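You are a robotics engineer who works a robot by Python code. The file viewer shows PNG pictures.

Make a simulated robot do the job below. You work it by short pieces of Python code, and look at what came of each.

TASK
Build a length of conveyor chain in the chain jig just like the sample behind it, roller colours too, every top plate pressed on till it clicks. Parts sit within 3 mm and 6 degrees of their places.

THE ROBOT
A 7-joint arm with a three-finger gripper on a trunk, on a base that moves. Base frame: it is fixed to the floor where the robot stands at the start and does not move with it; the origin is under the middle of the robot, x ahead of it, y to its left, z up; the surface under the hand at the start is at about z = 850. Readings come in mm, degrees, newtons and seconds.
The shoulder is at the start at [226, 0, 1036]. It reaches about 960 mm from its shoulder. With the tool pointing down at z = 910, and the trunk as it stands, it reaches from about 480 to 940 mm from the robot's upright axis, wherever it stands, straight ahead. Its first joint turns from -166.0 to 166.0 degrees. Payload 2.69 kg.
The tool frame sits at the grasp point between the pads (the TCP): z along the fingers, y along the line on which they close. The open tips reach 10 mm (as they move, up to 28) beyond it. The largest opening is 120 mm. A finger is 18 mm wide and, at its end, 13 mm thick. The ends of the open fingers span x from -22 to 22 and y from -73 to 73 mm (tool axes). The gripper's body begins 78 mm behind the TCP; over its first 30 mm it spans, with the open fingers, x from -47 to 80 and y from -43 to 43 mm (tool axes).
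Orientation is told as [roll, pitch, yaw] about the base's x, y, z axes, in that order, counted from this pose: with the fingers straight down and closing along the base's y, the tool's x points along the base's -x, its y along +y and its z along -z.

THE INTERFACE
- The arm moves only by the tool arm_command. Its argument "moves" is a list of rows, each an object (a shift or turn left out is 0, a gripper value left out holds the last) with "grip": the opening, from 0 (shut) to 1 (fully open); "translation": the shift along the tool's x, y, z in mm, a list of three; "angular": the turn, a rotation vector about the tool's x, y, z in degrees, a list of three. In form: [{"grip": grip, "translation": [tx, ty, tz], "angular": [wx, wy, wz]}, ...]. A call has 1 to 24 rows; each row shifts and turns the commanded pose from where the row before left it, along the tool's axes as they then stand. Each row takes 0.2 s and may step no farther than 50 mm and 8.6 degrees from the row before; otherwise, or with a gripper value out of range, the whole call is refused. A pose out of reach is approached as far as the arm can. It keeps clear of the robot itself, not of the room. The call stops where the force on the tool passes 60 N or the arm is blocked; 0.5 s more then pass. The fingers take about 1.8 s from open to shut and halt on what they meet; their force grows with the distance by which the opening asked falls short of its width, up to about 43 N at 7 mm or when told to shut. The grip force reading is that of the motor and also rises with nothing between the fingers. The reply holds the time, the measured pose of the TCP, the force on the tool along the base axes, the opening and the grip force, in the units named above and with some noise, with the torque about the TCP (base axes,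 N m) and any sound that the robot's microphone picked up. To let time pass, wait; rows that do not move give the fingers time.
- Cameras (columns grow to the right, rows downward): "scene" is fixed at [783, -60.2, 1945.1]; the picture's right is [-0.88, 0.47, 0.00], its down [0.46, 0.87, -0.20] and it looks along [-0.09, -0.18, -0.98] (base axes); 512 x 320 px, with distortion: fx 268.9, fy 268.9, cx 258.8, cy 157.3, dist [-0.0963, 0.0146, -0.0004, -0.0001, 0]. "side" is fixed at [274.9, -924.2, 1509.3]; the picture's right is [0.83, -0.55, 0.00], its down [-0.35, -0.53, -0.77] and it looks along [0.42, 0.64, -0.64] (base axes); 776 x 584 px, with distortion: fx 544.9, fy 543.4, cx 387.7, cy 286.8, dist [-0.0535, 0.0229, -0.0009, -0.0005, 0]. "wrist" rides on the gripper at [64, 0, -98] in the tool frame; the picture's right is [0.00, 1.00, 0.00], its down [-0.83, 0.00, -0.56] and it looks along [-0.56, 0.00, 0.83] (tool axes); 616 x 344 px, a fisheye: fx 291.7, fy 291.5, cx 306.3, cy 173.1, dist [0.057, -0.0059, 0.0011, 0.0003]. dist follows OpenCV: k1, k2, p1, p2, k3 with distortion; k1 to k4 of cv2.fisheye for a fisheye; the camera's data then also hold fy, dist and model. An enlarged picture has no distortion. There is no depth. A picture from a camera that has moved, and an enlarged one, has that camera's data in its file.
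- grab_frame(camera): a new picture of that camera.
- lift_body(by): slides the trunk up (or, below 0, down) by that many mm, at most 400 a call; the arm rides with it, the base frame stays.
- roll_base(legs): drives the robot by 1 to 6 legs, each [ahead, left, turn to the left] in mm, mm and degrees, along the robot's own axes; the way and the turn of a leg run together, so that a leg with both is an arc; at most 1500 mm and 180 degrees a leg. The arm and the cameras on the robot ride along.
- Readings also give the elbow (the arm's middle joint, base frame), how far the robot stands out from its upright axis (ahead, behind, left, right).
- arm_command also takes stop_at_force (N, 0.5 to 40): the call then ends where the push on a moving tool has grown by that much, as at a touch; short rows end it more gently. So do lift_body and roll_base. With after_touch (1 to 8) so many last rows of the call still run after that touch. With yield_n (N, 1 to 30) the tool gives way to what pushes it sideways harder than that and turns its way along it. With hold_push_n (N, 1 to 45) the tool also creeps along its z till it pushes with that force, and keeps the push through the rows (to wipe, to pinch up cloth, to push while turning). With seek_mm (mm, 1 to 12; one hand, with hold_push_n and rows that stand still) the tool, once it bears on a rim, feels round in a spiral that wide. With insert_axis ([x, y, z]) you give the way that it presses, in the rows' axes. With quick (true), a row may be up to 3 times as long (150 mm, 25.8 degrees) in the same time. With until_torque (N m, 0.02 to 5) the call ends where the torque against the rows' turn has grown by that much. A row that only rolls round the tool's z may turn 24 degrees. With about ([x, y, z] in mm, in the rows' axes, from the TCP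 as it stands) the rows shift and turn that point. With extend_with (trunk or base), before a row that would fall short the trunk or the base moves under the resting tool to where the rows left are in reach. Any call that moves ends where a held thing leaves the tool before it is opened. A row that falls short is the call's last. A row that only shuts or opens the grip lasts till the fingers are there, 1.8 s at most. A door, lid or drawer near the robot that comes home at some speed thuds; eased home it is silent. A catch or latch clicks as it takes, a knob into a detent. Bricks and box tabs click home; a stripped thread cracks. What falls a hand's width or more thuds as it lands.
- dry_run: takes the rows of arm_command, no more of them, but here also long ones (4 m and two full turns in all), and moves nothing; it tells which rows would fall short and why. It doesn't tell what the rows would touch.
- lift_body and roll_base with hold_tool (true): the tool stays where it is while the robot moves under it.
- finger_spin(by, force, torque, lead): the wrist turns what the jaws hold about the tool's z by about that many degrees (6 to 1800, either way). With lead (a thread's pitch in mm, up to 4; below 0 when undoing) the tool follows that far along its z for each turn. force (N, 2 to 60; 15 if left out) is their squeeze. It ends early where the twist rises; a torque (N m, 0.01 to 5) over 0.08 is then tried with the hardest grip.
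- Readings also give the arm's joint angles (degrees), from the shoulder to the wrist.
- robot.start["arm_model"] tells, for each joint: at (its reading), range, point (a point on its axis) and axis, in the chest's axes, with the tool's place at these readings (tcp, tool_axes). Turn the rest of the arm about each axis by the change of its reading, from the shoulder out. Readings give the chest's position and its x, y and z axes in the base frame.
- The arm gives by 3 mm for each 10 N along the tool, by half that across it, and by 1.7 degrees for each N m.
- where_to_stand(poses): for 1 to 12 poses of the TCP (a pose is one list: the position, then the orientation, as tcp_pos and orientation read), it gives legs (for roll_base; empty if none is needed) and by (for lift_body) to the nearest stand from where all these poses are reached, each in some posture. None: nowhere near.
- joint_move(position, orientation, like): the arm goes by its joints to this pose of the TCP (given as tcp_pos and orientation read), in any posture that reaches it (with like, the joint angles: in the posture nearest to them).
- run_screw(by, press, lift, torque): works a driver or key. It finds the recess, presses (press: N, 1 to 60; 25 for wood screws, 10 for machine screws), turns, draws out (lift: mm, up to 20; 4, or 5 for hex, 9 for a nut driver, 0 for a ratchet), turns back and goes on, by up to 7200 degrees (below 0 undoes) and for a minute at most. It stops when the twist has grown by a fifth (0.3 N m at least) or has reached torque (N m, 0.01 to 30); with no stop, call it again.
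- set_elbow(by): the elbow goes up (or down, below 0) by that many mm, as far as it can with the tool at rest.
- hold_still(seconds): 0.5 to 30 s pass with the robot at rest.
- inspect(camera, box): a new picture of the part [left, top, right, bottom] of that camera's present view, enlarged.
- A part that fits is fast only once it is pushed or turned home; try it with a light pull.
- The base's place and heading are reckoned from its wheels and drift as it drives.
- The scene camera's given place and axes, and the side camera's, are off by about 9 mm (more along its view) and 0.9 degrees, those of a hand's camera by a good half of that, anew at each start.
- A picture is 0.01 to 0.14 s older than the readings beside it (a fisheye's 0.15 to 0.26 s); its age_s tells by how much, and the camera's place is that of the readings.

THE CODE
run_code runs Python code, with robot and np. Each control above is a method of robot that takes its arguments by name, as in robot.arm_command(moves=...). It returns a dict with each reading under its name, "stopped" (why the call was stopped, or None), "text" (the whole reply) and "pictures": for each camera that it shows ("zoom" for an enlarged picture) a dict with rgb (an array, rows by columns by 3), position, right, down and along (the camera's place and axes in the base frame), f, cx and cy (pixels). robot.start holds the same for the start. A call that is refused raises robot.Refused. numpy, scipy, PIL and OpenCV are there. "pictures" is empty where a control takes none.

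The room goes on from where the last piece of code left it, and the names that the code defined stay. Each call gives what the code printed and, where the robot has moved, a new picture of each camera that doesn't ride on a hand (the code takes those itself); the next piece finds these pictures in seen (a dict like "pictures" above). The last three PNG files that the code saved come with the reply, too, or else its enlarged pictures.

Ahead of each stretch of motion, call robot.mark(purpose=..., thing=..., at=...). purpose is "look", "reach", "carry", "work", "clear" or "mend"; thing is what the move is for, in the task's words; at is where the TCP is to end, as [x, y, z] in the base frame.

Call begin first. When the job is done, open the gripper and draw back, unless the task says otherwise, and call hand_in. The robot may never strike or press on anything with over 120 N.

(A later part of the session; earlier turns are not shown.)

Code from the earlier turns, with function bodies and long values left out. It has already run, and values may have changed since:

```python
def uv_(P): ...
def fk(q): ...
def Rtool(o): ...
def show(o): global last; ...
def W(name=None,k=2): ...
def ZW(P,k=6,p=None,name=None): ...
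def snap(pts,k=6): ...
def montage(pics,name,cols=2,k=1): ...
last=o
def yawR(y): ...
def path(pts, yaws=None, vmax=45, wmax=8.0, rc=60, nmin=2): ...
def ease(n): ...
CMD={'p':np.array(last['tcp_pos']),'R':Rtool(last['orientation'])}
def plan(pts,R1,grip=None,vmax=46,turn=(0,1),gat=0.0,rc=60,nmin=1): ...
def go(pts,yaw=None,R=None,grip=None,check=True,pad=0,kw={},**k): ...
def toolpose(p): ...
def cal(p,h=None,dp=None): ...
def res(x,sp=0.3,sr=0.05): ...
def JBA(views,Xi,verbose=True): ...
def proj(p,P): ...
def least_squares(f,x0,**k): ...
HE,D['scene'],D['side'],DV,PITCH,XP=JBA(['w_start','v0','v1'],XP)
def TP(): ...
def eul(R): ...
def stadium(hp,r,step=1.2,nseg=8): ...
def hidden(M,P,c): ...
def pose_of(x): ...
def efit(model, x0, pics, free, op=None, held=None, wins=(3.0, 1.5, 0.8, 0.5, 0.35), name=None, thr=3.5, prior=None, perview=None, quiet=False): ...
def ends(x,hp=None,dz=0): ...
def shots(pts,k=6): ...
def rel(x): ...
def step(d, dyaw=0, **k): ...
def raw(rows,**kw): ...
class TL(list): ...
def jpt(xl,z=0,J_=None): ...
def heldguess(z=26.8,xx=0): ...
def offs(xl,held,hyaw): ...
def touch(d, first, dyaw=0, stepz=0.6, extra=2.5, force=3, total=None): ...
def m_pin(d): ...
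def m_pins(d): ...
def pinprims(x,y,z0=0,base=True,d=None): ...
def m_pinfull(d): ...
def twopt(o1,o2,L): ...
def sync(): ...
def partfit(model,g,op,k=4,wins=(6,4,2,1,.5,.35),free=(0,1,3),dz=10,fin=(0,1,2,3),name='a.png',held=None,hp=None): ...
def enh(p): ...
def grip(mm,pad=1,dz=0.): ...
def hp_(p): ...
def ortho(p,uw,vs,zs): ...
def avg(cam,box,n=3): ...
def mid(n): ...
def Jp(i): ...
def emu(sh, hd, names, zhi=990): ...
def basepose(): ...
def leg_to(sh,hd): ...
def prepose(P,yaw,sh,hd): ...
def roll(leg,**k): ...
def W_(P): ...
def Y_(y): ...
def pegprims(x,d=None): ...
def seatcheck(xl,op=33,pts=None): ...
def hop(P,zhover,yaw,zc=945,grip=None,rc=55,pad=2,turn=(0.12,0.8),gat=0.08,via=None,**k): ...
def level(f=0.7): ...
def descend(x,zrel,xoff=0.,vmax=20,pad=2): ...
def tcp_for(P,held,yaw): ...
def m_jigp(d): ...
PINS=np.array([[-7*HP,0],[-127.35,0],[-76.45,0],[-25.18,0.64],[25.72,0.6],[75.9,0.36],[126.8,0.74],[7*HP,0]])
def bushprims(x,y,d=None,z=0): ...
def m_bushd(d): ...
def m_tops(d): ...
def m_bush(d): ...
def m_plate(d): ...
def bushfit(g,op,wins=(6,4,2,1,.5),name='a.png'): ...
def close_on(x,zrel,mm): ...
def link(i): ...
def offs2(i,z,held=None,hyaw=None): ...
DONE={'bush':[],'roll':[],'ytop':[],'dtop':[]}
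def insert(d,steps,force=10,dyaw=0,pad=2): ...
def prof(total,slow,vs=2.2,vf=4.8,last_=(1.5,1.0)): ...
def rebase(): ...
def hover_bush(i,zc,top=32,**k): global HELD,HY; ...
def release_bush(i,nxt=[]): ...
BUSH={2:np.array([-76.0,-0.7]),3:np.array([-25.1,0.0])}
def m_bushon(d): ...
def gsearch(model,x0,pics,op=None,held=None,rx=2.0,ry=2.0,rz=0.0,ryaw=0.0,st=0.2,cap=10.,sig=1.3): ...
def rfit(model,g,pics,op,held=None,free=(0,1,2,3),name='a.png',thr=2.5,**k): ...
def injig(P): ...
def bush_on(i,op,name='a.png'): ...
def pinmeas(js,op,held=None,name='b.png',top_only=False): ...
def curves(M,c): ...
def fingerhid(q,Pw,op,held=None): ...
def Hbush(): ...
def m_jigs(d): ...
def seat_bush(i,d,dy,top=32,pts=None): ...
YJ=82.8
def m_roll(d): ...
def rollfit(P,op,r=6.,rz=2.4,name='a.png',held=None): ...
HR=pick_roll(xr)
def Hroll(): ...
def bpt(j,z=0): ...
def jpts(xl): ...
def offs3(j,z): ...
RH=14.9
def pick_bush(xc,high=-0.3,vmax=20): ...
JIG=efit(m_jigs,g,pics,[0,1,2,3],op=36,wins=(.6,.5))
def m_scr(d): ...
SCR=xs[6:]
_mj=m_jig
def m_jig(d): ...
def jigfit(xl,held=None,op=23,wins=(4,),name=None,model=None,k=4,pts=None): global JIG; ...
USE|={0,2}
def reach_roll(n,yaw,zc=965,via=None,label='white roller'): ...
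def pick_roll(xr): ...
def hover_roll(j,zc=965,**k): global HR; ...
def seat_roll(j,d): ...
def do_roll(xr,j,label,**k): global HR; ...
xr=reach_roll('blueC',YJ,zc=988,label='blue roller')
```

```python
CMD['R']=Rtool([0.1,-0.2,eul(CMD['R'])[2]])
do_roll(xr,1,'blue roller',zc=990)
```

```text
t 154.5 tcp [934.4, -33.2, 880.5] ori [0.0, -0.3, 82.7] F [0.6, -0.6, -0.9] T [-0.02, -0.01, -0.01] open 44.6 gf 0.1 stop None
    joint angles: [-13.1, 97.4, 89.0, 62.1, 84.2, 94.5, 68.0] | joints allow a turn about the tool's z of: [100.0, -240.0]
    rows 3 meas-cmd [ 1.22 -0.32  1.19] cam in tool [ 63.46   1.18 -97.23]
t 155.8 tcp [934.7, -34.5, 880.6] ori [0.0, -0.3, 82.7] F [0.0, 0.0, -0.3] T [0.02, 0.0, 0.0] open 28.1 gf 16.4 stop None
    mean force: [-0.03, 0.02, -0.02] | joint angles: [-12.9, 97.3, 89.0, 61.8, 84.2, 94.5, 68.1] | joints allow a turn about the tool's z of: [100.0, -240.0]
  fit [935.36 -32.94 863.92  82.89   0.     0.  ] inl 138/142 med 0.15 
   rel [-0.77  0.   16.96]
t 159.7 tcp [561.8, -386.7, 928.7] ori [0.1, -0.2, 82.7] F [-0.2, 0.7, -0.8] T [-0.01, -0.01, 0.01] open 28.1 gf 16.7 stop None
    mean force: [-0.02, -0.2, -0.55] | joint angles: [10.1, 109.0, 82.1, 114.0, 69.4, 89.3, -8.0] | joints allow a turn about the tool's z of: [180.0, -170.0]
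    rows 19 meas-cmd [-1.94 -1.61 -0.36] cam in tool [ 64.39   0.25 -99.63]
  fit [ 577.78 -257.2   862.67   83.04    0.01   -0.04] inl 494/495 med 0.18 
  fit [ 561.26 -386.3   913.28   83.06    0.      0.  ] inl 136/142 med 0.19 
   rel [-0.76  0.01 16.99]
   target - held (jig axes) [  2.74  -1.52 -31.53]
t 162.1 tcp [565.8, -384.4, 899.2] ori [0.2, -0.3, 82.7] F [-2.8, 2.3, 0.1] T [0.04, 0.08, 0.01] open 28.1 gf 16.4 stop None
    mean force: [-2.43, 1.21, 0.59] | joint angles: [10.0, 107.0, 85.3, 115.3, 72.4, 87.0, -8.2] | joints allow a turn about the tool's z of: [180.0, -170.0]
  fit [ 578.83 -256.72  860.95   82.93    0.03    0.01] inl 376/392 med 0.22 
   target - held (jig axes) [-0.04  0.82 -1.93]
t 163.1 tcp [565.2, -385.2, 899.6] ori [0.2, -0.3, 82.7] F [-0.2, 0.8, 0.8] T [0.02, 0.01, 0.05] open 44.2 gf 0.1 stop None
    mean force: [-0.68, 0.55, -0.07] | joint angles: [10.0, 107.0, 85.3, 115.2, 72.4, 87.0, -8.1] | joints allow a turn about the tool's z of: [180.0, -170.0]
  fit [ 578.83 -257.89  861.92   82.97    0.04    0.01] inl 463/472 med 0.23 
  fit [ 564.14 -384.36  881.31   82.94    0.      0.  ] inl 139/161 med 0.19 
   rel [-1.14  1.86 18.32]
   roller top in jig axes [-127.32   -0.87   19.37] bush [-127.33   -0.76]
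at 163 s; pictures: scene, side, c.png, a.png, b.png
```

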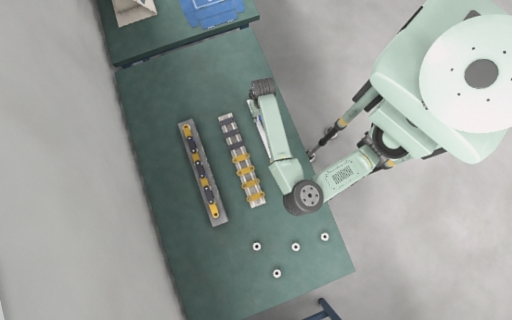

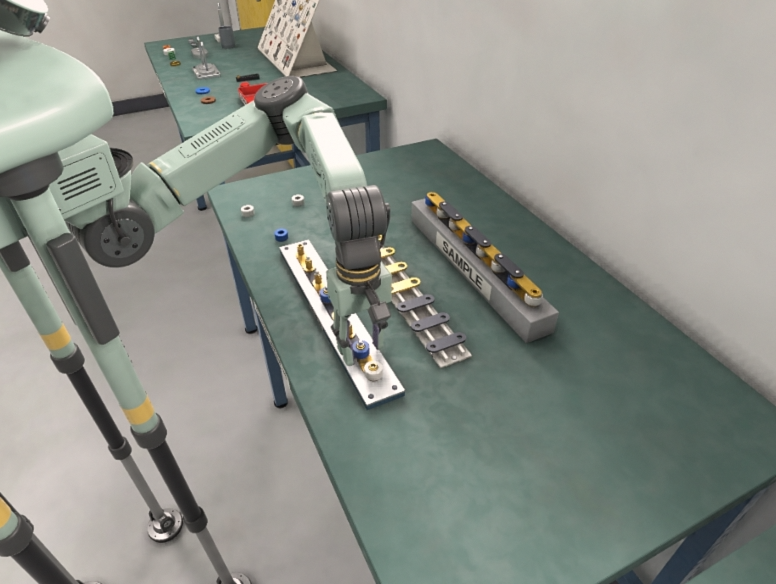

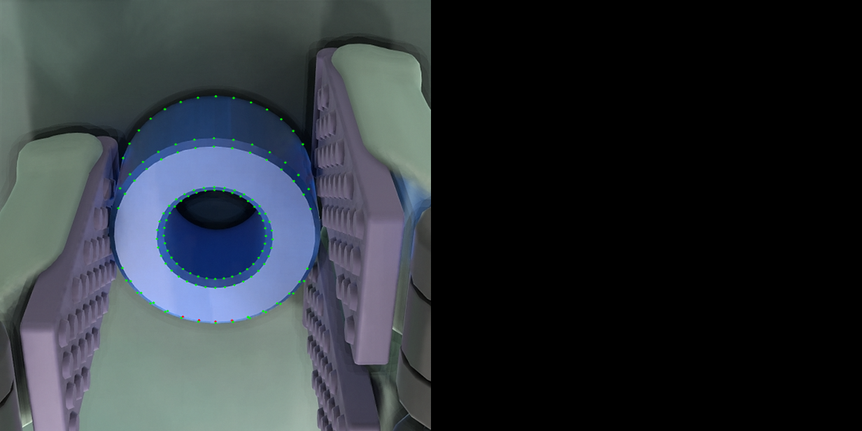

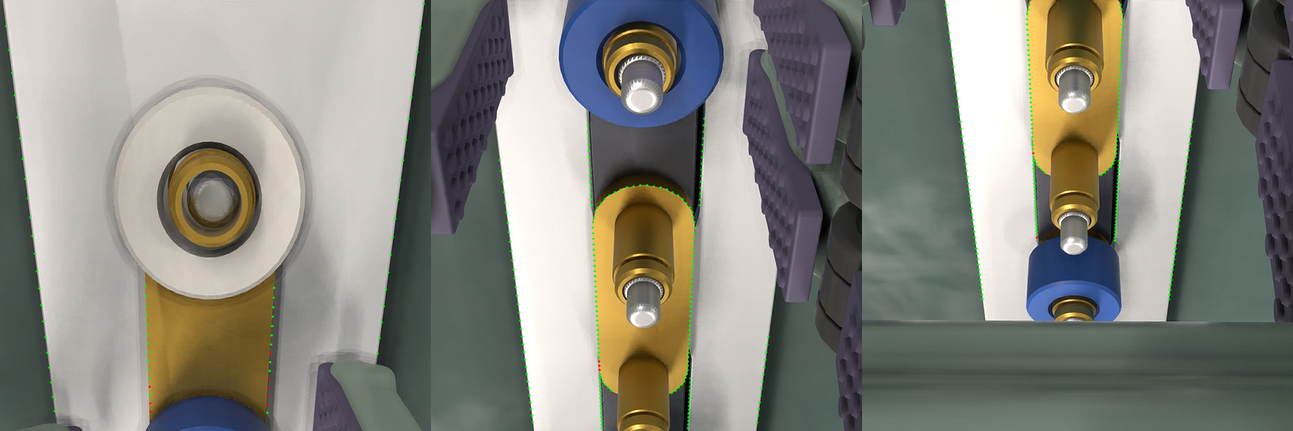

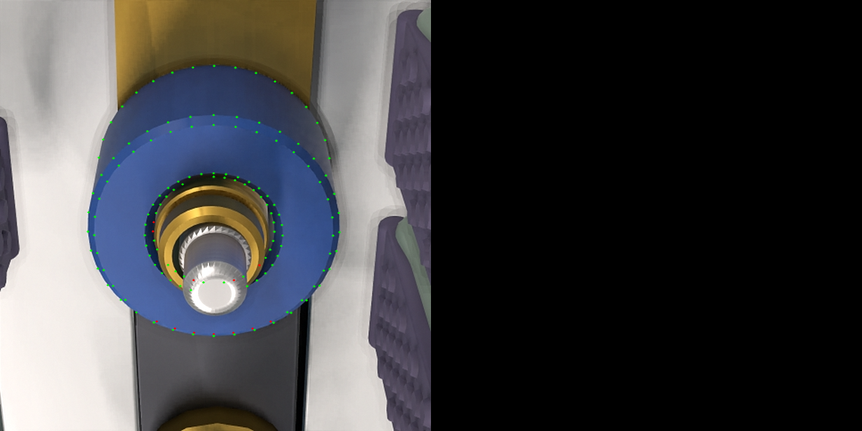

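```python
def corr(d):
    e=(TP()[0]+np.array(last['tcp_pos']))/2-CMD['p'];c=np.array(d,float);c[:2]=0.9*c[:2]+0.4*np.clip(e[:2],-3,3);return c
def seat_roll(j,d):
    tot=-d[2]-0.6;a_=max(tot-21.0,2.)
    assert np.hypot(*d[:2])<6
    n=int(np.ceil(a_/4.8));steps=[a_/n]*n+[2.6,2.6]+[(tot-a_-5.2-2)/3]*3+[2.0]
    if np.hypot(*d[:2])>3 and n>1: steps=[1.5,a_/n-1.5]+steps[1:]
    insert(corr(d),steps,force=10,pad=2)
    xl=BUSH[j][0];jigfit(xl,held=Hroll(),op=28,wins=(2,));d=offs3(j,4.3)
    assert d[2]>-3.5
    robot.mark(purpose='clear',thing='roller',at=[float(v) for v in CMD['p']])
    grip(44,pad=1);DONE['roll'].append(j)
    jigfit(xl,held=None,op=44,wins=(2,))
    try: x=rollfit(bpt(j,4.3+RH),44,r=2,rz=1.6,name='b.png');print('   roller top in jig axes',injig(x),'bush',BUSH[j])
    except AssertionError: print('   seat check unsure')
_montage=montage
def montage(pics,name,cols=2,k=1): _montage(pics,name,cols=min(cols,len(pics)),k=k)
xr=reach_roll('w4',YJ,zc=960);do_roll(xr,2,'white roller',zc=962)
```

```text
t 166.8 tcp [823.1, 59.0, 906.1] ori [0.1, -0.1, 82.7] F [0.2, -0.1, 1.1] T [0.0, 0.01, 0.0] open 44.2 gf 0.1 stop None
    mean force: [0.07, -0.06, -0.23] | joint angles: [-37.5, 97.9, 82.6, 90.1, 82.0, 97.4, 63.7] | joints allow a turn about the tool's z of: [100.0, -240.0]
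    rows 18 meas-cmd [0.46 0.53 0.1 ] cam in tool [ 65.38   1.96 -99.71]
  fit [820.58  56.96 863.66  82.95   0.     0.  ] inl 155/160 med 0.13 
   rel [ 0.73 -0.12 44.02]
t 167.8 tcp [823.7, 58.1, 880.8] ori [0.1, -0.1, 82.7] F [0.3, -0.5, 0.1] T [-0.04, 0.0, 0.03] open 44.2 gf 0.0 stop None
    joint angles: [-37.6, 96.1, 84.5, 90.9, 83.8, 95.4, 63.4] | joints allow a turn about the tool's z of: [100.0, -240.0]
    rows 3 meas-cmd [1.19 0.87 0.52] cam in tool [ 64.19   0.5  -98.91]
t 169.2 tcp [822.7, 57.2, 881.5] ori [0.1, -0.1, 82.7] F [-0.1, 0.7, 0.3] T [0.04, -0.02, 0.0] open 28.1 gf 16.5 stop None
    mean force: [-0.08, 0.17, -0.08] | joint angles: [-37.6, 96.1, 84.5, 90.8, 83.7, 95.5, 63.5] | joints allow a turn about the tool's z of: [100.0, -240.0]
  fit [823.28  57.13 863.67  82.85   0.     0.  ] inl 135/143 med 0.16 
   rel [ 0.38  0.01 17.98]
t 172.7 tcp [570.0, -335.1, 932.7] ori [0.1, -0.1, 82.7] F [-0.5, -0.1, 0.0] T [-0.02, 0.0, -0.03] open 28.1 gf 16.8 stop None
    mean force: [0.15, -0.1, -0.4] | joint angles: [0.9, 108.7, 79.4, 120.2, 68.5, 89.3, -5.3] | joints allow a turn about the tool's z of: [180.0, -170.0]
    rows 17 meas-cmd [ 0.04 -1.38  1.39] cam in tool [ 63.88  -0.37 -98.01]
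  fit [ 579.18 -257.22  861.5    83.02    0.01    0.02] inl 503/509 med 0.24 
  fit [ 569.97 -335.67  914.5    82.99    0.      0.  ] inl 136/143 med 0.19 
   rel [ 0.37  0.01 18.02]
   target - held (jig axes) [  2.28  -0.07 -33.82]
t 175.1 tcp [570.4, -333.5, 900.1] ori [0.2, -0.1, 82.7] F [-1.3, 1.4, -0.3] T [-0.03, 0.04, 0.0] open 28.1 gf 16.7 stop None
    mean force: [-0.62, 0.67, 0.13] | joint angles: [0.8, 106.7, 83.3, 121.9, 72.2, 86.7, -5.9] | joints allow a turn about the tool's z of: [180.0, -170.0]
  fit [ 578.71 -258.75  861.92   82.99    0.02    0.01] inl 296/338 med 0.31 
   target - held (jig axes) [-0.23  1.29 -0.81]
t 176.1 tcp [570.5, -333.6, 900.1] ori [0.1, -0.1, 82.7] F [-0.4, 0.1, -0.8] T [0.0, 0.04, -0.01] open 44.4 gf 0.1 stop None
    mean force: [-0.68, 0.28, -0.03] | joint angles: [0.8, 106.7, 83.3, 121.9, 72.2, 86.7, -5.9] | joints allow a turn about the tool's z of: [180.0, -170.0]
  fit [ 578.53 -258.88  862.05   82.99    0.03    0.01] inl 396/428 med 0.31 
  fit [ 570.73 -334.4   881.52   82.96    0.      0.  ] inl 138/160 med 0.20 
   rel [-0.08  0.46 18.48]
   roller top in jig axes [-75.91  -1.47  19.47] bush [-76.74  -0.44]
at 176 s; pictures: scene, side, c.png, a.png, b.png
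```

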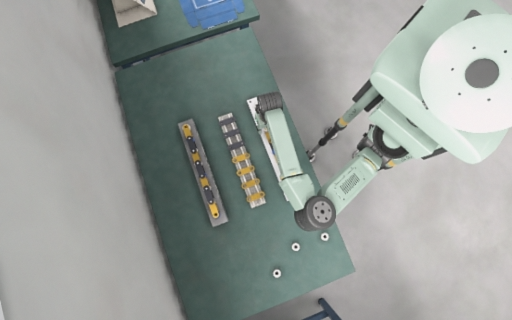

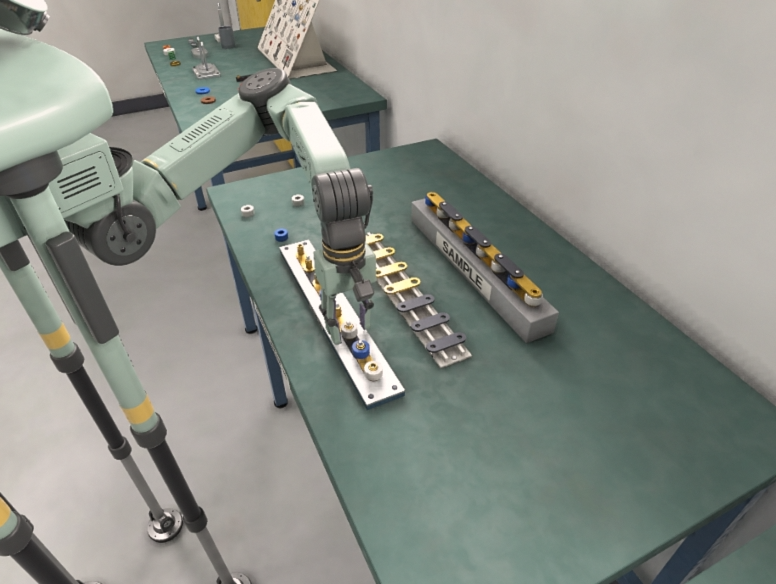

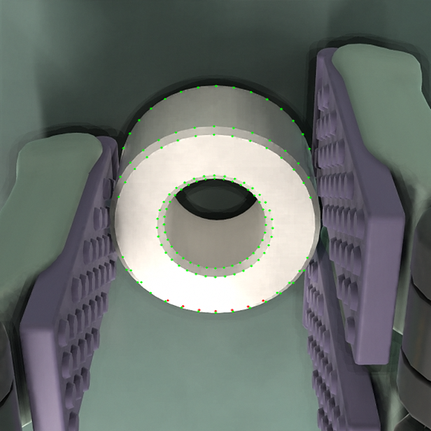

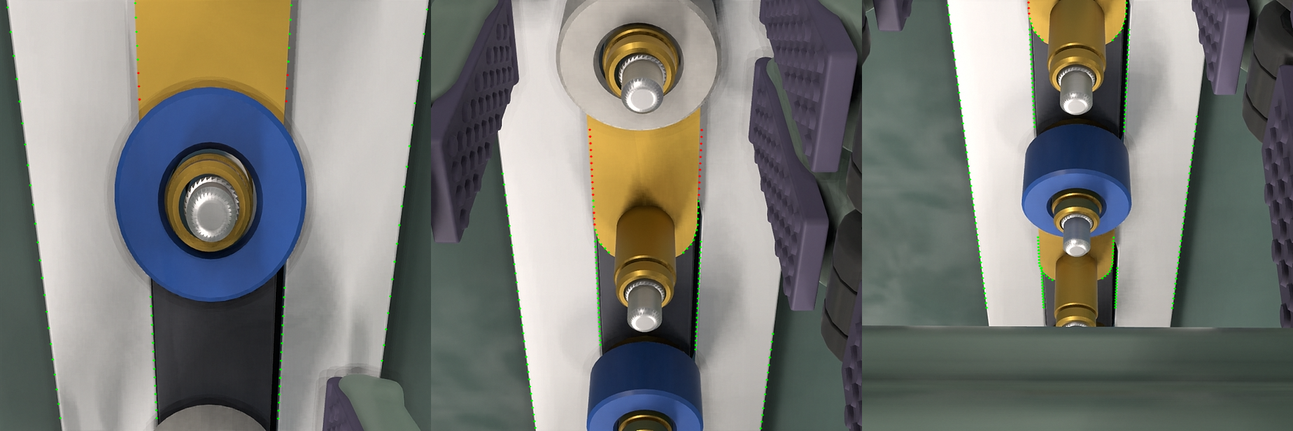

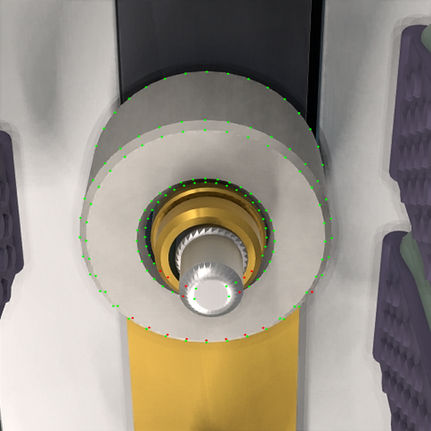

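```python
BUSH[2]=np.array([-76.3,-1.1]);BUSH[1]=np.array([-127.3,-0.9])
def corr(d,bias=0.7):
    e=(TP()[0]+np.array(last['tcp_pos']))/2-CMD['p'];c=np.array(d,float);c[:2]=0.9*c[:2]+0.4*np.clip(e[:2],-3,3)
    return c+pose_of(JIG)[1]@[0,bias,0]
xr=reach_roll('w3',YJ,zc=960);do_roll(xr,3,'white roller',zc=962)
```

```text
t 180.0 tcp [802.5, 177.3, 907.5] ori [0.2, -0.1, 82.7] F [0.1, -0.1, 0.3] T [0.01, -0.03, 0.01] open 44.4 gf 0.1 stop None
    mean force: [0.13, -0.12, -0.08] | joint angles: [-47.4, 98.4, 83.2, 85.3, 82.1, 97.5, 78.5] | joints allow a turn about the tool's z of: [90.0, -260.0]
    rows 19 meas-cmd [ 0.8  -2.87  1.5 ] cam in tool [ 63.17  -0.21 -96.91]
  fit [802.6  180.65 862.07  82.87   0.     0.  ] inl 148/160 med 0.16 
   rel [-2.6   0.45 44.27]
t 181.0 tcp [803.5, 180.7, 881.7] ori [0.2, -0.1, 82.7] F [-0.3, 0.5, -0.3] T [0.03, 0.03, 0.05] open 44.4 gf 0.1 stop None
    joint angles: [-47.8, 96.5, 85.0, 85.9, 83.8, 95.6, 78.6] | joints allow a turn about the tool's z of: [90.0, -260.0]
    rows 3 meas-cmd [ 2.06 -1.64  1.66] cam in tool [ 63.54   0.24 -97.01]
t 182.3 tcp [803.2, 180.8, 881.7] ori [0.2, -0.1, 82.7] F [-0.9, -0.3, 0.4] T [0.03, 0.02, -0.02] open 28.0 gf 16.8 stop None
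    mean force: [-0.09, -0.16, -0.21] | joint angles: [-47.9, 96.5, 85.0, 86.0, 83.8, 95.6, 78.6] | joints allow a turn about the tool's z of: [90.0, -260.0]
  fit [802.56 180.79 862.5   82.98   0.     0.  ] inl 134/143 med 0.14 
   rel [ 0.42  0.07 18.12]
t 186.0 tcp [576.9, -285.5, 932.8] ori [0.1, 0.0, 82.7] F [0.3, 0.4, 1.7] T [-0.06, -0.02, -0.01] open 28.0 gf 16.4 stop None
    mean force: [0.23, -0.41, -0.2] | joint angles: [-8.2, 108.2, 77.0, 125.1, 67.6, 89.7, -1.6] | joints allow a turn about the tool's z of: [180.0, -170.0]
    rows 18 meas-cmd [ 0.94 -1.34  1.23] cam in tool [ 64.55   0.37 -97.9 ]
  fit [ 578.26 -258.    861.42   82.92    0.      0.02] inl 511/514 med 0.35 
  fit [ 575.8  -286.45  914.48   82.86    0.      0.  ] inl 133/143 med 0.20 
   rel [ 0.4   0.08 18.15]
   target - held (jig axes) [  2.75   0.57 -33.88]
t 188.4 tcp [578.6, -283.5, 899.0] ori [0.2, 0.0, 82.7] F [0.1, 1.0, -0.9] T [0.01, -0.01, 0.0] open 28.0 gf 16.7 stop None
    mean force: [-0.34, 0.04, -0.16] | joint angles: [-8.3, 106.3, 81.3, 127.2, 71.7, 87.0, -2.3] | joints allow a turn about the tool's z of: [180.0, -170.0]
  fit [ 578.02 -257.51  862.52   82.97   -0.     -0.01] inl 309/355 med 0.32 
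   target - held (jig axes) [-0.13  0.97 -0.3 ]
t 189.4 tcp [578.6, -283.5, 899.0] ori [0.2, 0.0, 82.7] F [0.1, -0.2, -0.3] T [-0.03, -0.01, 0.0] open 44.6 gf 0.1 stop None
    mean force: [-0.31, -0.05, -0.24] | joint angles: [-8.3, 106.3, 81.2, 127.2, 71.7, 87.0, -2.3] | joints allow a turn about the tool's z of: [180.0, -170.0]
  fit [ 577.92 -257.56  862.59   82.98   -0.     -0.03] inl 374/432 med 0.23 
  fit [ 576.21 -283.08  881.94   82.92    0.      0.  ] inl 139/160 med 0.20 
   rel [ 0.39  0.05 18.2 ]
   roller top in jig axes [-25.53  -1.41  19.36] bush [-25.84  -0.43]
at 189 s; pictures: scene, side, c.png, a.png, b.png
```

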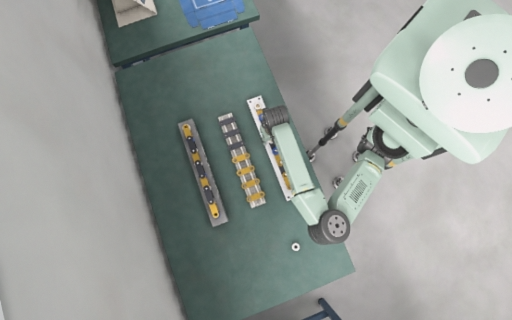

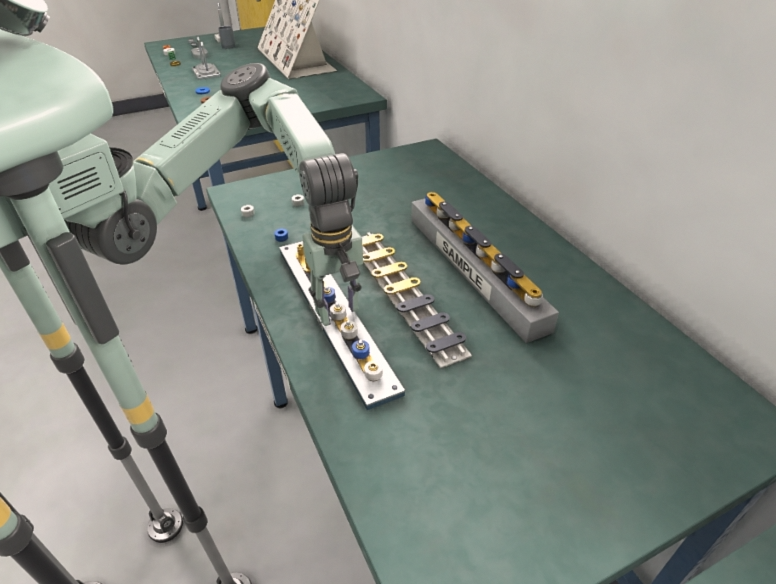

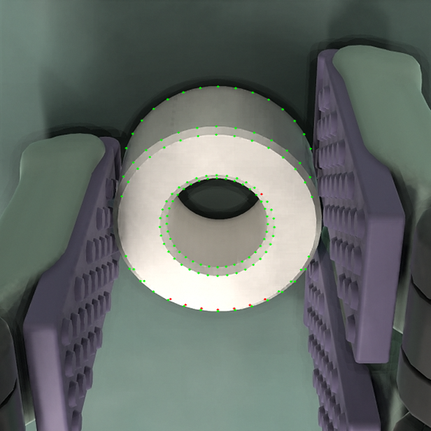

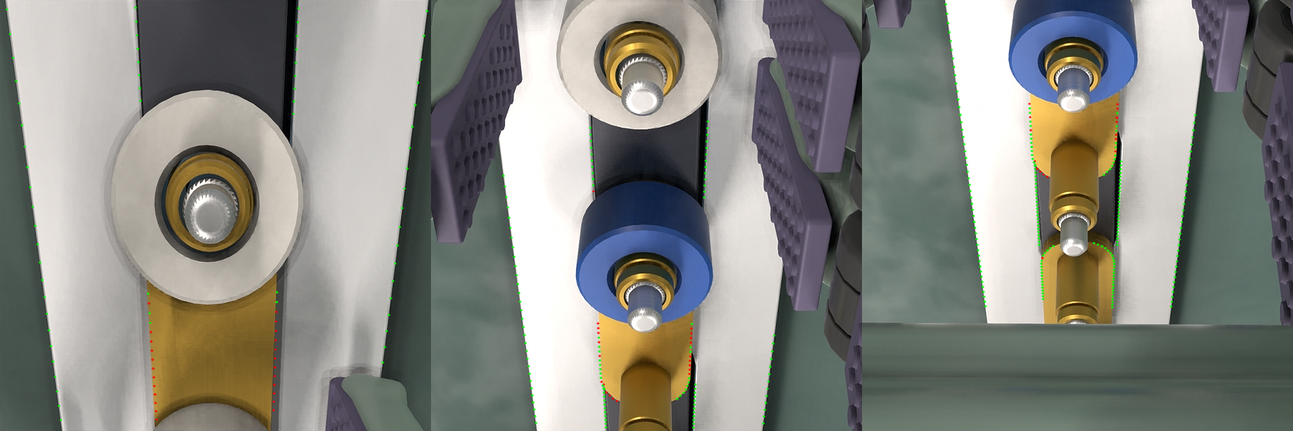

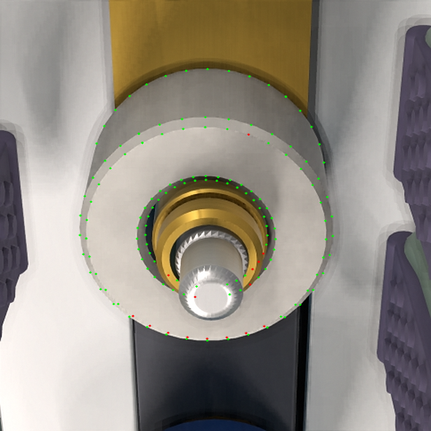

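```python
BUSH[3]=np.array([-25.5,-1.0]);corr.__defaults__=(1.2,)
xr=reach_roll('w2',YJ,zc=958);do_roll(xr,5,'white roller',zc=960)
```

```text
t 192.7 tcp [693.4, 126.3, 904.6] ori [0.3, 0.0, 82.6] F [0.4, 0.5, 0.0] T [-0.02, -0.01, 0.07] open 44.6 gf 0.1 stop None
    mean force: [0.07, 0.48, 0.06] | joint angles: [-61.3, 99.2, 80.4, 112.6, 77.7, 95.3, 64.7] | joints allow a turn about the tool's z of: [110.0, -240.0]
    rows 16 meas-cmd [ 2.18 -3.8  -1.4 ] cam in tool [ 63.2    0.28 -99.4 ]
  fit [692.2  130.43 863.13  82.96   0.     0.  ] inl 145/161 med 0.15 
   rel [-3.12  1.2  42.89]
t 193.7 tcp [690.5, 131.5, 880.6] ori [0.2, 0.0, 82.8] F [-0.3, -0.1, 0.4] T [0.01, 0.01, 0.01] open 44.6 gf 0.2 stop None
    joint angles: [-62.1, 97.5, 82.9, 113.7, 80.2, 93.6, 65.0] | joints allow a turn about the tool's z of: [100.0, -240.0]
    rows 3 meas-cmd [ 0.26 -1.37 -0.82] cam in tool [  64.84   -0.18 -100.3 ]
t 195.1 tcp [690.5, 131.6, 880.5] ori [0.2, 0.0, 82.8] F [0.3, 0.2, 0.3] T [-0.03, -0.02, 0.01] open 28.7 gf 16.2 stop None
    mean force: [0.03, -0.03, -0.16] | joint angles: [-62.2, 97.5, 82.9, 113.7, 80.2, 93.6, 65.0] | joints allow a turn about the tool's z of: [100.0, -240.0]
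  fit [690.36 129.72 864.23  82.88   0.     0.  ] inl 133/143 med 0.17 
   rel [ 0.89 -0.01 18.5 ]
t 198.0 tcp [589.1, -180.3, 936.2] ori [0.2, 0.0, 82.8] F [0.2, -0.7, 0.6] T [0.03, 0.0, -0.03] open 28.7 gf 16.4 stop None
    mean force: [0.12, -0.02, -0.34] | joint angles: [-28.6, 108.1, 73.2, 132.4, 65.4, 89.7, 10.9] | joints allow a turn about the tool's z of: [170.0, -190.0]
    rows 14 meas-cmd [0.57 0.29 3.67] cam in tool [ 64.16  -0.   -97.4 ]
  fit [ 578.54 -257.63  862.46   82.93   -0.01   -0.01] inl 365/405 med 0.21 
  fit [ 588.87 -181.41  917.34   82.92    0.      0.  ] inl 134/143 med 0.17 
   rel [ 0.97  0.04 18.26]
   target - held (jig axes) [ -0.17  -0.23 -35.43]
t 200.4 tcp [588.9, -181.8, 898.6] ori [0.3, 0.0, 82.8] F [0.0, 1.1, 3.0] T [-0.02, 0.05, 0.01] open 28.7 gf 16.7 stop None
    mean force: [-0.35, -0.19, 1.83] | joint angles: [-27.9, 106.3, 78.4, 134.4, 70.2, 86.7, 9.8] | joints allow a turn about the tool's z of: [170.0, -190.0]
  fit [ 577.78 -257.51  861.98   82.9    -0.02   -0.05] inl 335/408 med 0.26 
   target - held (jig axes) [ 0.33 -0.17  0.09]
t 201.4 tcp [588.9, -181.8, 898.6] ori [0.2, 0.0, 82.6] F [0.0, 0.3, 0.6] T [0.03, 0.01, 0.03] open 44.6 gf 0.1 stop None
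    mean force: [-0.07, -0.14, 0.48] | joint angles: [-27.9, 106.3, 78.4, 134.4, 70.2, 86.7, 9.8] | joints allow a turn about the tool's z of: [170.0, -190.0]
  fit [ 577.73 -257.54  862.     82.91   -0.02   -0.05] inl 402/477 med 0.22 
  fit [ 588.09 -181.79  881.38   82.86    0.      0.  ] inl 138/160 med 0.17 
   rel [ 0.95  0.04 18.27]
   roller top in jig axes [76.46 -0.93 19.31] bush [76.82 -1.14]
at 201 s; pictures: scene, side, c.png, a.png, b.png
```

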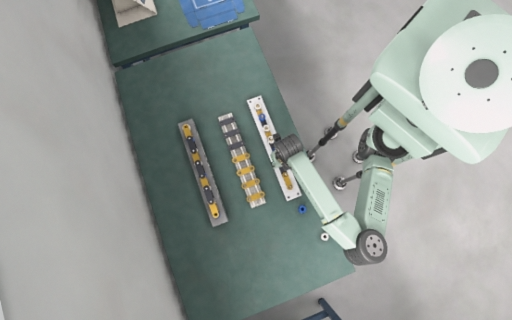

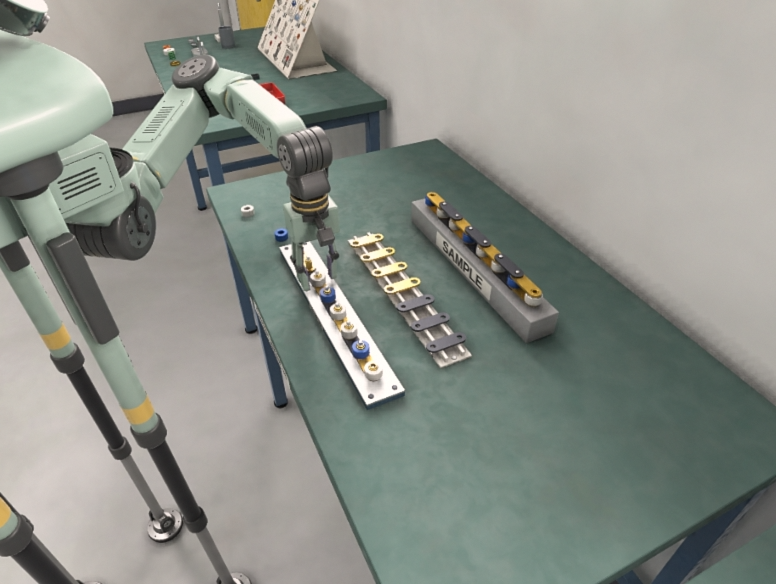

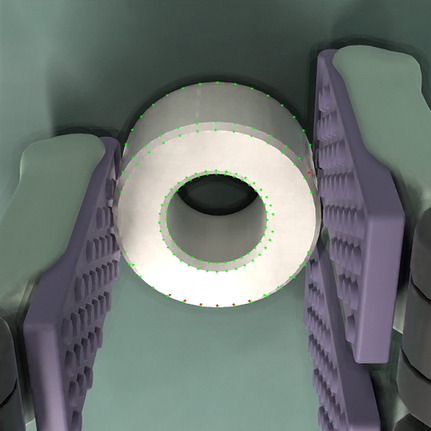

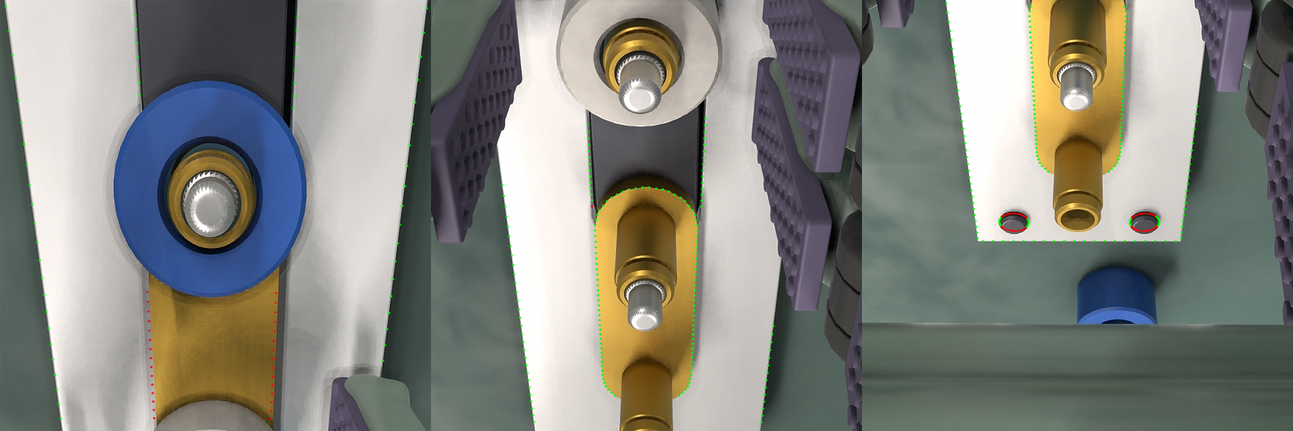

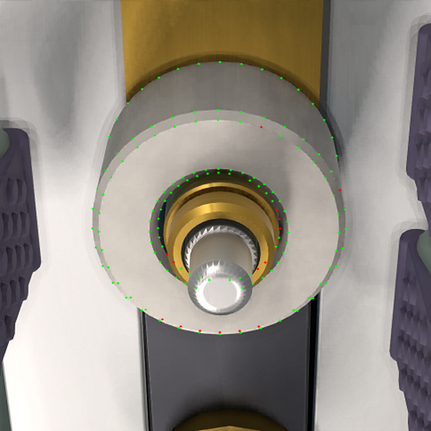

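```python
def m_scr(d): return [m for s_ in(-1,1) for m in [('circ',SCR[0],s_*SCR[1],d[0],0,'near'),('circ',SCR[0],s_*SCR[1],d[1],d[2],'far')]]
xs=efit(m_scr,list(JIG)+[4.49,4.3,1.6],shots([jpt(214)]),[8],op=44,wins=(1,.6,.4),thr=8);S2_=xs[6:]
def m_jig(d): return _mj(d)+[m for s_ in(-1,1) for a_ in(-1,1) for m in [('circ',a_*SCR[0],s_*SCR[1],S2_[0],0,'near'),('circ',a_*SCR[0],s_*SCR[1],S2_[1],S2_[2],'far')]]
BUSH[4]=np.array([25.9,-0.65]);BUSH[5]=np.array([76.7,-0.85])
xr=reach_roll('w1',YJ,zc=958);do_roll(xr,6,'white roller',zc=960)
```

```text
fit [ 577.73 -257.54  862.     82.91   -0.02   -0.05    4.49    4.3     1.86] inl 64/64 med 0.88 
t 204.3 tcp [573.0, 147.3, 905.8] ori [0.2, 0.0, 82.6] F [0.3, -0.5, 0.8] T [0.02, -0.01, 0.03] open 44.6 gf 0.1 stop None
    mean force: [0.35, -0.08, -0.3] | joint angles: [-81.7, 100.1, 76.1, 130.1, 73.2, 94.1, 67.2] | joints allow a turn about the tool's z of: [110.0, -100.0]
    rows 14 meas-cmd [-1.32 -3.05 -0.2 ] cam in tool [ 64.37  -0.96 -98.8 ]
  fit [574.15 150.82 862.87  82.88   0.     0.  ] inl 143/160 med 0.17 
   rel [-4.17 -0.29 43.65]
t 205.3 tcp [575.4, 151.7, 881.3] ori [0.2, 0.0, 82.6] F [0.1, 0.1, 0.2] T [0.0, -0.02, -0.03] open 44.6 gf 0.1 stop None
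    joint angles: [-81.8, 98.3, 79.8, 130.4, 76.9, 92.4, 67.7] | joints allow a turn about the tool's z of: [100.0, -130.0]
    rows 3 meas-cmd [ 0.52 -2.24  0.66] cam in tool [ 63.5   -0.65 -96.8 ]
t 207.1 tcp [575.5, 151.7, 881.3] ori [0.2, 0.0, 82.6] F [0.4, 0.4, -0.3] T [-0.01, 0.03, 0.02] open 28.4 gf 16.9 stop None
    mean force: [0.06, -0.13, 0.04] | joint angles: [-81.7, 98.4, 79.8, 130.4, 76.9, 92.4, 67.7] | joints allow a turn about the tool's z of: [100.0, -130.0]
  fit [575.64 150.87 862.27  82.85   0.     0.  ] inl 133/143 med 0.22 
   rel [ 1.28 -0.07 17.81]
t 209.8 tcp [596.2, -130.4, 931.6] ori [0.2, 0.0, 82.6] F [-0.4, -0.6, 0.2] T [0.0, 0.02, 0.03] open 28.4 gf 16.8 stop None
    mean force: [-0.3, -0.16, -0.45] | joint angles: [-38.4, 108.0, 72.7, 134.2, 65.0, 89.3, 18.9] | joints allow a turn about the tool's z of: [160.0, -190.0]
    rows 13 meas-cmd [ 2.59 -0.37  0.27] cam in tool [ 63.98   1.51 -98.2 ]
  fit [ 578.33 -258.03  861.21   82.94   -0.01   -0.01] inl 243/241 med 0.27 
  fit [ 594.26 -131.44  914.21   82.92    0.      0.  ] inl 138/143 med 0.21 
   rel [ 1.32 -0.03 17.61]
   target - held (jig axes) [ -0.39   0.15 -33.56]
t 212.2 tcp [594.2, -129.5, 899.2] ori [0.2, 0.0, 82.6] F [-0.2, -0.2, -1.2] T [0.01, -0.01, -0.03] open 28.4 gf 16.6 stop None
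    mean force: [-0.2, 0.35, 0.19] | joint angles: [-37.9, 106.3, 77.6, 136.3, 69.7, 86.5, 17.8] | joints allow a turn about the tool's z of: [160.0, -190.0]
  fit [ 578.04 -257.66  862.35   82.93   -0.01   -0.  ] inl 195/203 med 0.32 
   target - held (jig axes) [ 0.61 -0.2  -0.75]
t 213.2 tcp [594.2, -129.4, 899.2] ori [0.2, 0.0, 82.6] F [-0.1, 0.0, 0.0] T [0.02, -0.02, 0.0] open 44.4 gf 0.1 stop None
    mean force: [0.17, -0.08, -0.04] | joint angles: [-37.9, 106.3, 77.6, 136.3, 69.7, 86.5, 17.8] | joints allow a turn about the tool's z of: [160.0, -190.0]
  fit [ 578.13 -257.72  862.37   82.95   -0.01   -0.01] inl 235/241 med 0.28 
  fit [ 593.58 -131.8   881.95   82.9     0.      0.  ] inl 141/160 med 0.21 
   rel [ 1.1  -0.07 18.17]
   roller top in jig axes [126.87   0.12  19.57] bush [127.25  -0.1 ]
at 213 s; pictures: scene, side, c.png, a.png, b.png
```

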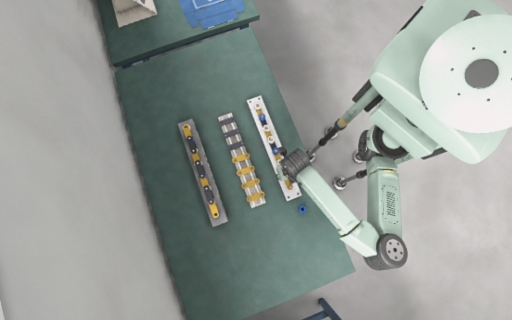

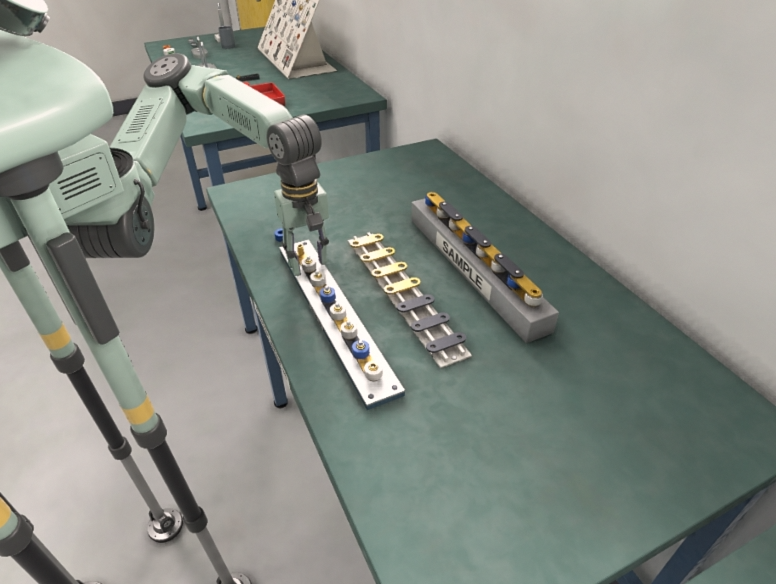

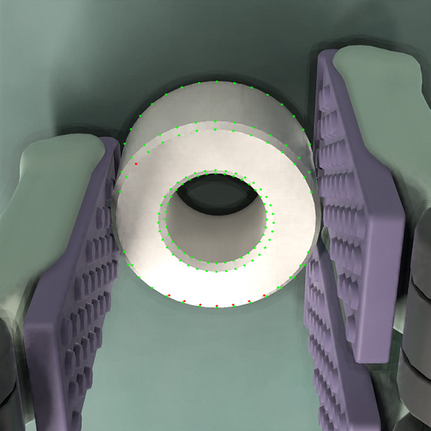

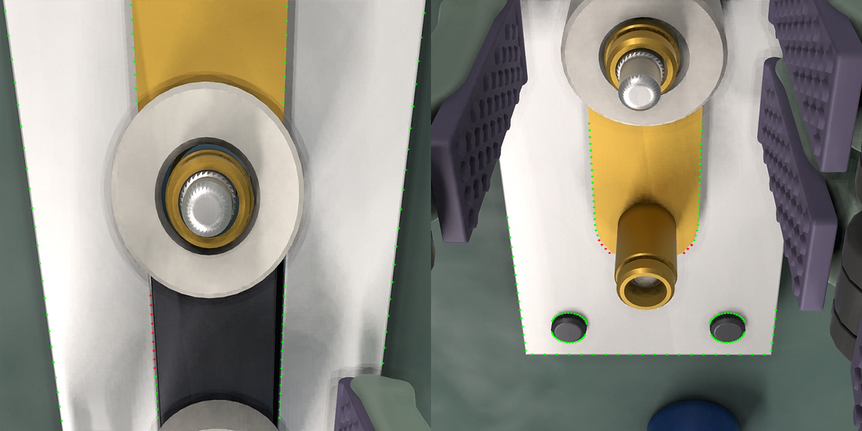

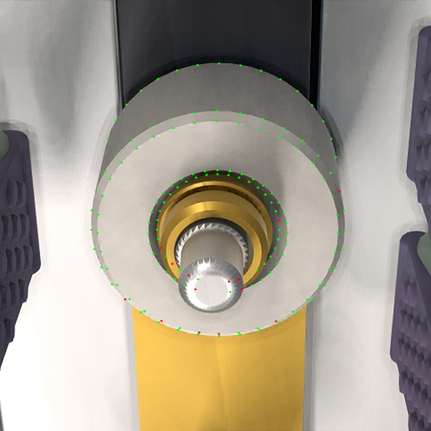

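```python
xr=reach_roll('blueB',YJ,zc=945,label='blue roller');do_roll(xr,7,'blue roller',zc=942)
```

```text
t 215.3 tcp [599.9, 16.1, 905.4] ori [0.2, 0.0, 82.6] F [0.2, 0.4, 0.5] T [0.0, 0.0, -0.01] open 44.4 gf 0.2 stop None
    mean force: [0.15, 0.11, -0.4] | joint angles: [-61.7, 97.9, 73.5, 135.3, 72.5, 95.8, 41.7] | joints allow a turn about the tool's z of: [130.0, -220.0]
    rows 10 meas-cmd [ 0.71 -1.37 -0.6 ] cam in tool [ 64.72   0.21 -98.7 ]
  fit [599.81  17.59 862.53  82.84   0.     0.  ] inl 153/160 med 0.12 
   rel [-2.28 -0.28 43.53]
t 216.2 tcp [599.7, 17.6, 881.6] ori [0.2, 0.0, 82.6] F [0.4, 0.5, 0.2] T [-0.03, -0.01, 0.0] open 44.4 gf 0.1 stop None
    joint angles: [-61.9, 96.3, 77.3, 136.4, 76.3, 94.2, 41.7] | joints allow a turn about the tool's z of: [130.0, -220.0]
    rows 3 meas-cmd [ 0.14 -1.59  0.83] cam in tool [ 64.42  -0.56 -98.1 ]
t 217.8 tcp [599.6, 17.6, 881.7] ori [0.2, 0.0, 82.6] F [0.4, 0.0, -0.3] T [0.03, 0.01, -0.02] open 28.0 gf 16.4 stop None
    mean force: [-0.07, 0.29, 0.04] | joint angles: [-61.9, 96.3, 77.3, 136.4, 76.3, 94.2, 41.7] | joints allow a turn about the tool's z of: [130.0, -220.0]
  fit [599.74  17.77 863.08  82.86   0.     0.  ] inl 135/143 med 0.17 
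   rel [-0.63  0.14 18.8 ]
t 219.7 tcp [599.8, -83.4, 925.4] ori [0.2, 0.0, 82.6] F [-0.1, -0.1, -0.3] T [-0.01, 0.0, -0.04] open 28.0 gf 16.1 stop None
    mean force: [0.07, 0.13, -0.16] | joint angles: [-46.1, 104.7, 72.4, 135.0, 67.1, 91.6, 25.8] | joints allow a turn about the tool's z of: [150.0, -200.0]
    rows 9 meas-cmd [-0.35 -1.82 -0.7 ] cam in tool [ 63.81  -0.58 -99.  ]
  fit [ 578.21 -258.1   862.07   82.95    0.     -0.  ] inl 161/157 med 0.11 
  fit [599.74 -82.74 907.48  82.86   0.     0.  ] inl 135/143 med 0.15 
   rel [-0.65  0.15 18.82]
   target - held (jig axes) [  1.51  -0.34 -26.23]
t 221.7 tcp [600.5, -81.6, 901.0] ori [0.2, 0.0, 82.6] F [-0.2, 0.4, 0.5] T [0.01, -0.02, 0.02] open 28.0 gf 16.6 stop None
    mean force: [-0.18, 0.59, -0.35] | joint angles: [-46.1, 103.3, 76.1, 136.5, 70.7, 89.7, 25.4] | joints allow a turn about the tool's z of: [150.0, -200.0]
  fit [ 578.88 -258.92  861.89   83.04   -0.     -0.  ] inl 125/122 med 0.08 
   target - held (jig axes) [ 0.71 -0.31 -1.67]
t 222.7 tcp [600.5, -81.6, 901.0] ori [0.2, 0.0, 82.6] F [-0.4, 0.5, 0.7] T [0.01, 0.01, 0.02] open 43.7 gf 0.0 stop None
    mean force: [0.15, -0.05, 0.0] | joint angles: [-46.1, 103.2, 76.1, 136.5, 70.7, 89.7, 25.4] | joints allow a turn about the tool's z of: [150.0, -200.0]
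  fit [ 578.82 -258.9   862.01   83.02   -0.      0.  ] inl 180/181 med 0.13 
  fit [600.29 -82.7  881.39  82.94   0.     0.  ] inl 135/160 med 0.14 
   rel [-0.73  0.06 20.17]
   roller top in jig axes [177.51   0.09  19.38] bush [178.15  -0.1 ]
at 223 s; pictures: scene, side, c.png, a.png, b.png
```

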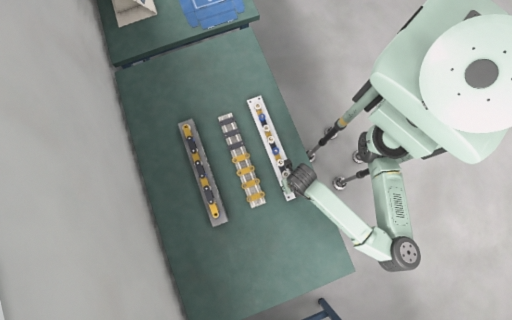

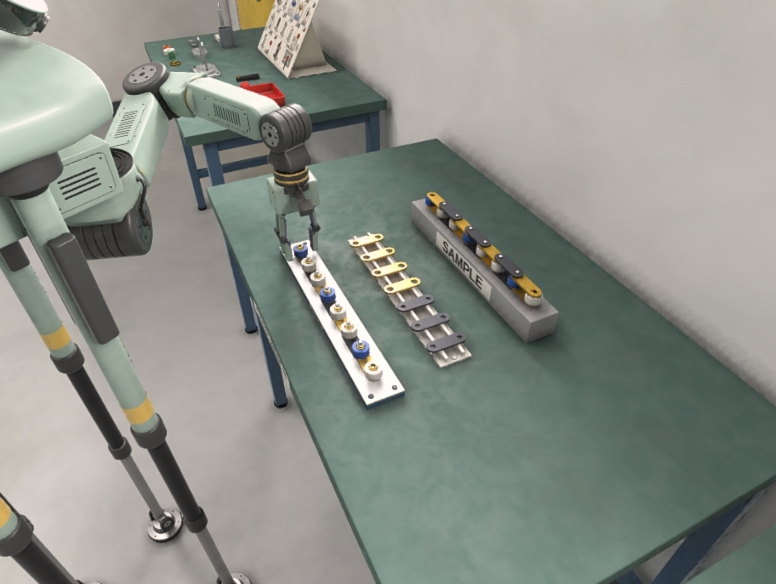

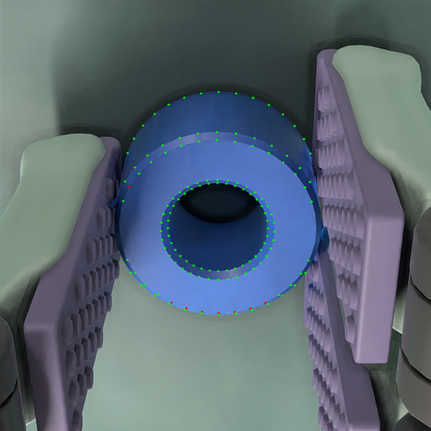

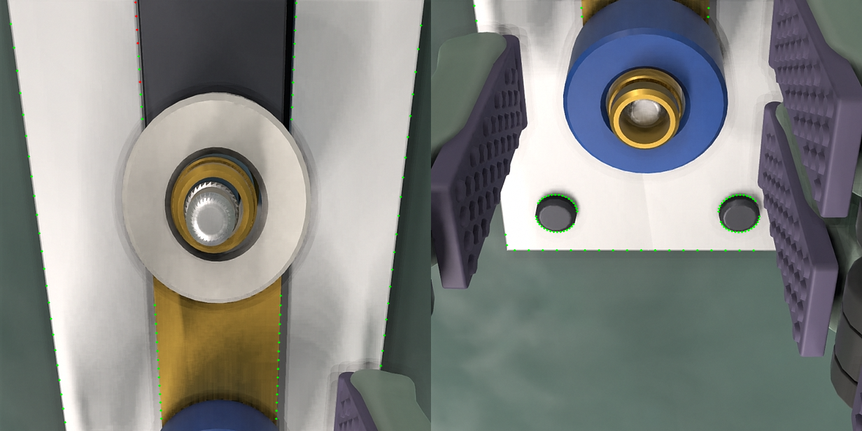

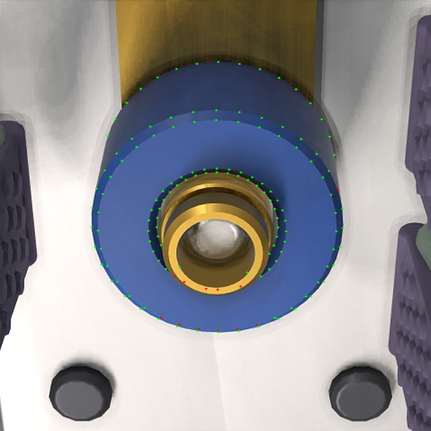

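```python
print(DONE, last['tcp_pos'], last['opening'])
r0=(XP['d0a']+XP['d0b'])/2;r6=(XP['y3a']+XP['y3b'])/2
def rack(k): return W_(r0+(r6-r0)*k/6)
YR=Y_(-7.9);P=rack(6);print(P,YR)
robot.mark(purpose='reach',thing='yellow top plate',at=[float(P[0]),float(P[1]),893.])
hop(P,918,YR,zc=945,grip=36,pad=3,gat=0.25)
g=[P[0],P[1],866.3,YR,0,0];tv=shots(ends(g));montage(tv,'a.png');W('b.png',k=1)
```

```text
{'bush': [2, 4, 6, 0], 'roll': [4, 0, 1, 2, 3, 5, 6, 7], 'ytop': [], 'dtop': []} [600.5, -81.6, 901.0] 43.7
[ 737.78 -112.39  866.63] -6.975749007998374
t 227.0 tcp [738.3, -114.6, 917.6] ori [-0.2, 0.3, -6.8] F [-0.5, 0.6, 0.1] T [-0.01, 0.03, 0.01] open 36.2 gf 0.0 stop None
    mean force: [-0.34, -0.29, -0.17] | joint angles: [-28.5, 99.4, 79.1, 109.7, 77.1, 97.0, 123.8] | joints allow a turn about the tool's z of: [50.0, -300.0]
    rows 21 meas-cmd [ 0.52 -2.21 -0.4 ] cam in tool [ 64.39  -1.82 -98.86]
at 227 s; pictures: scene, side, a.png, b.png
```

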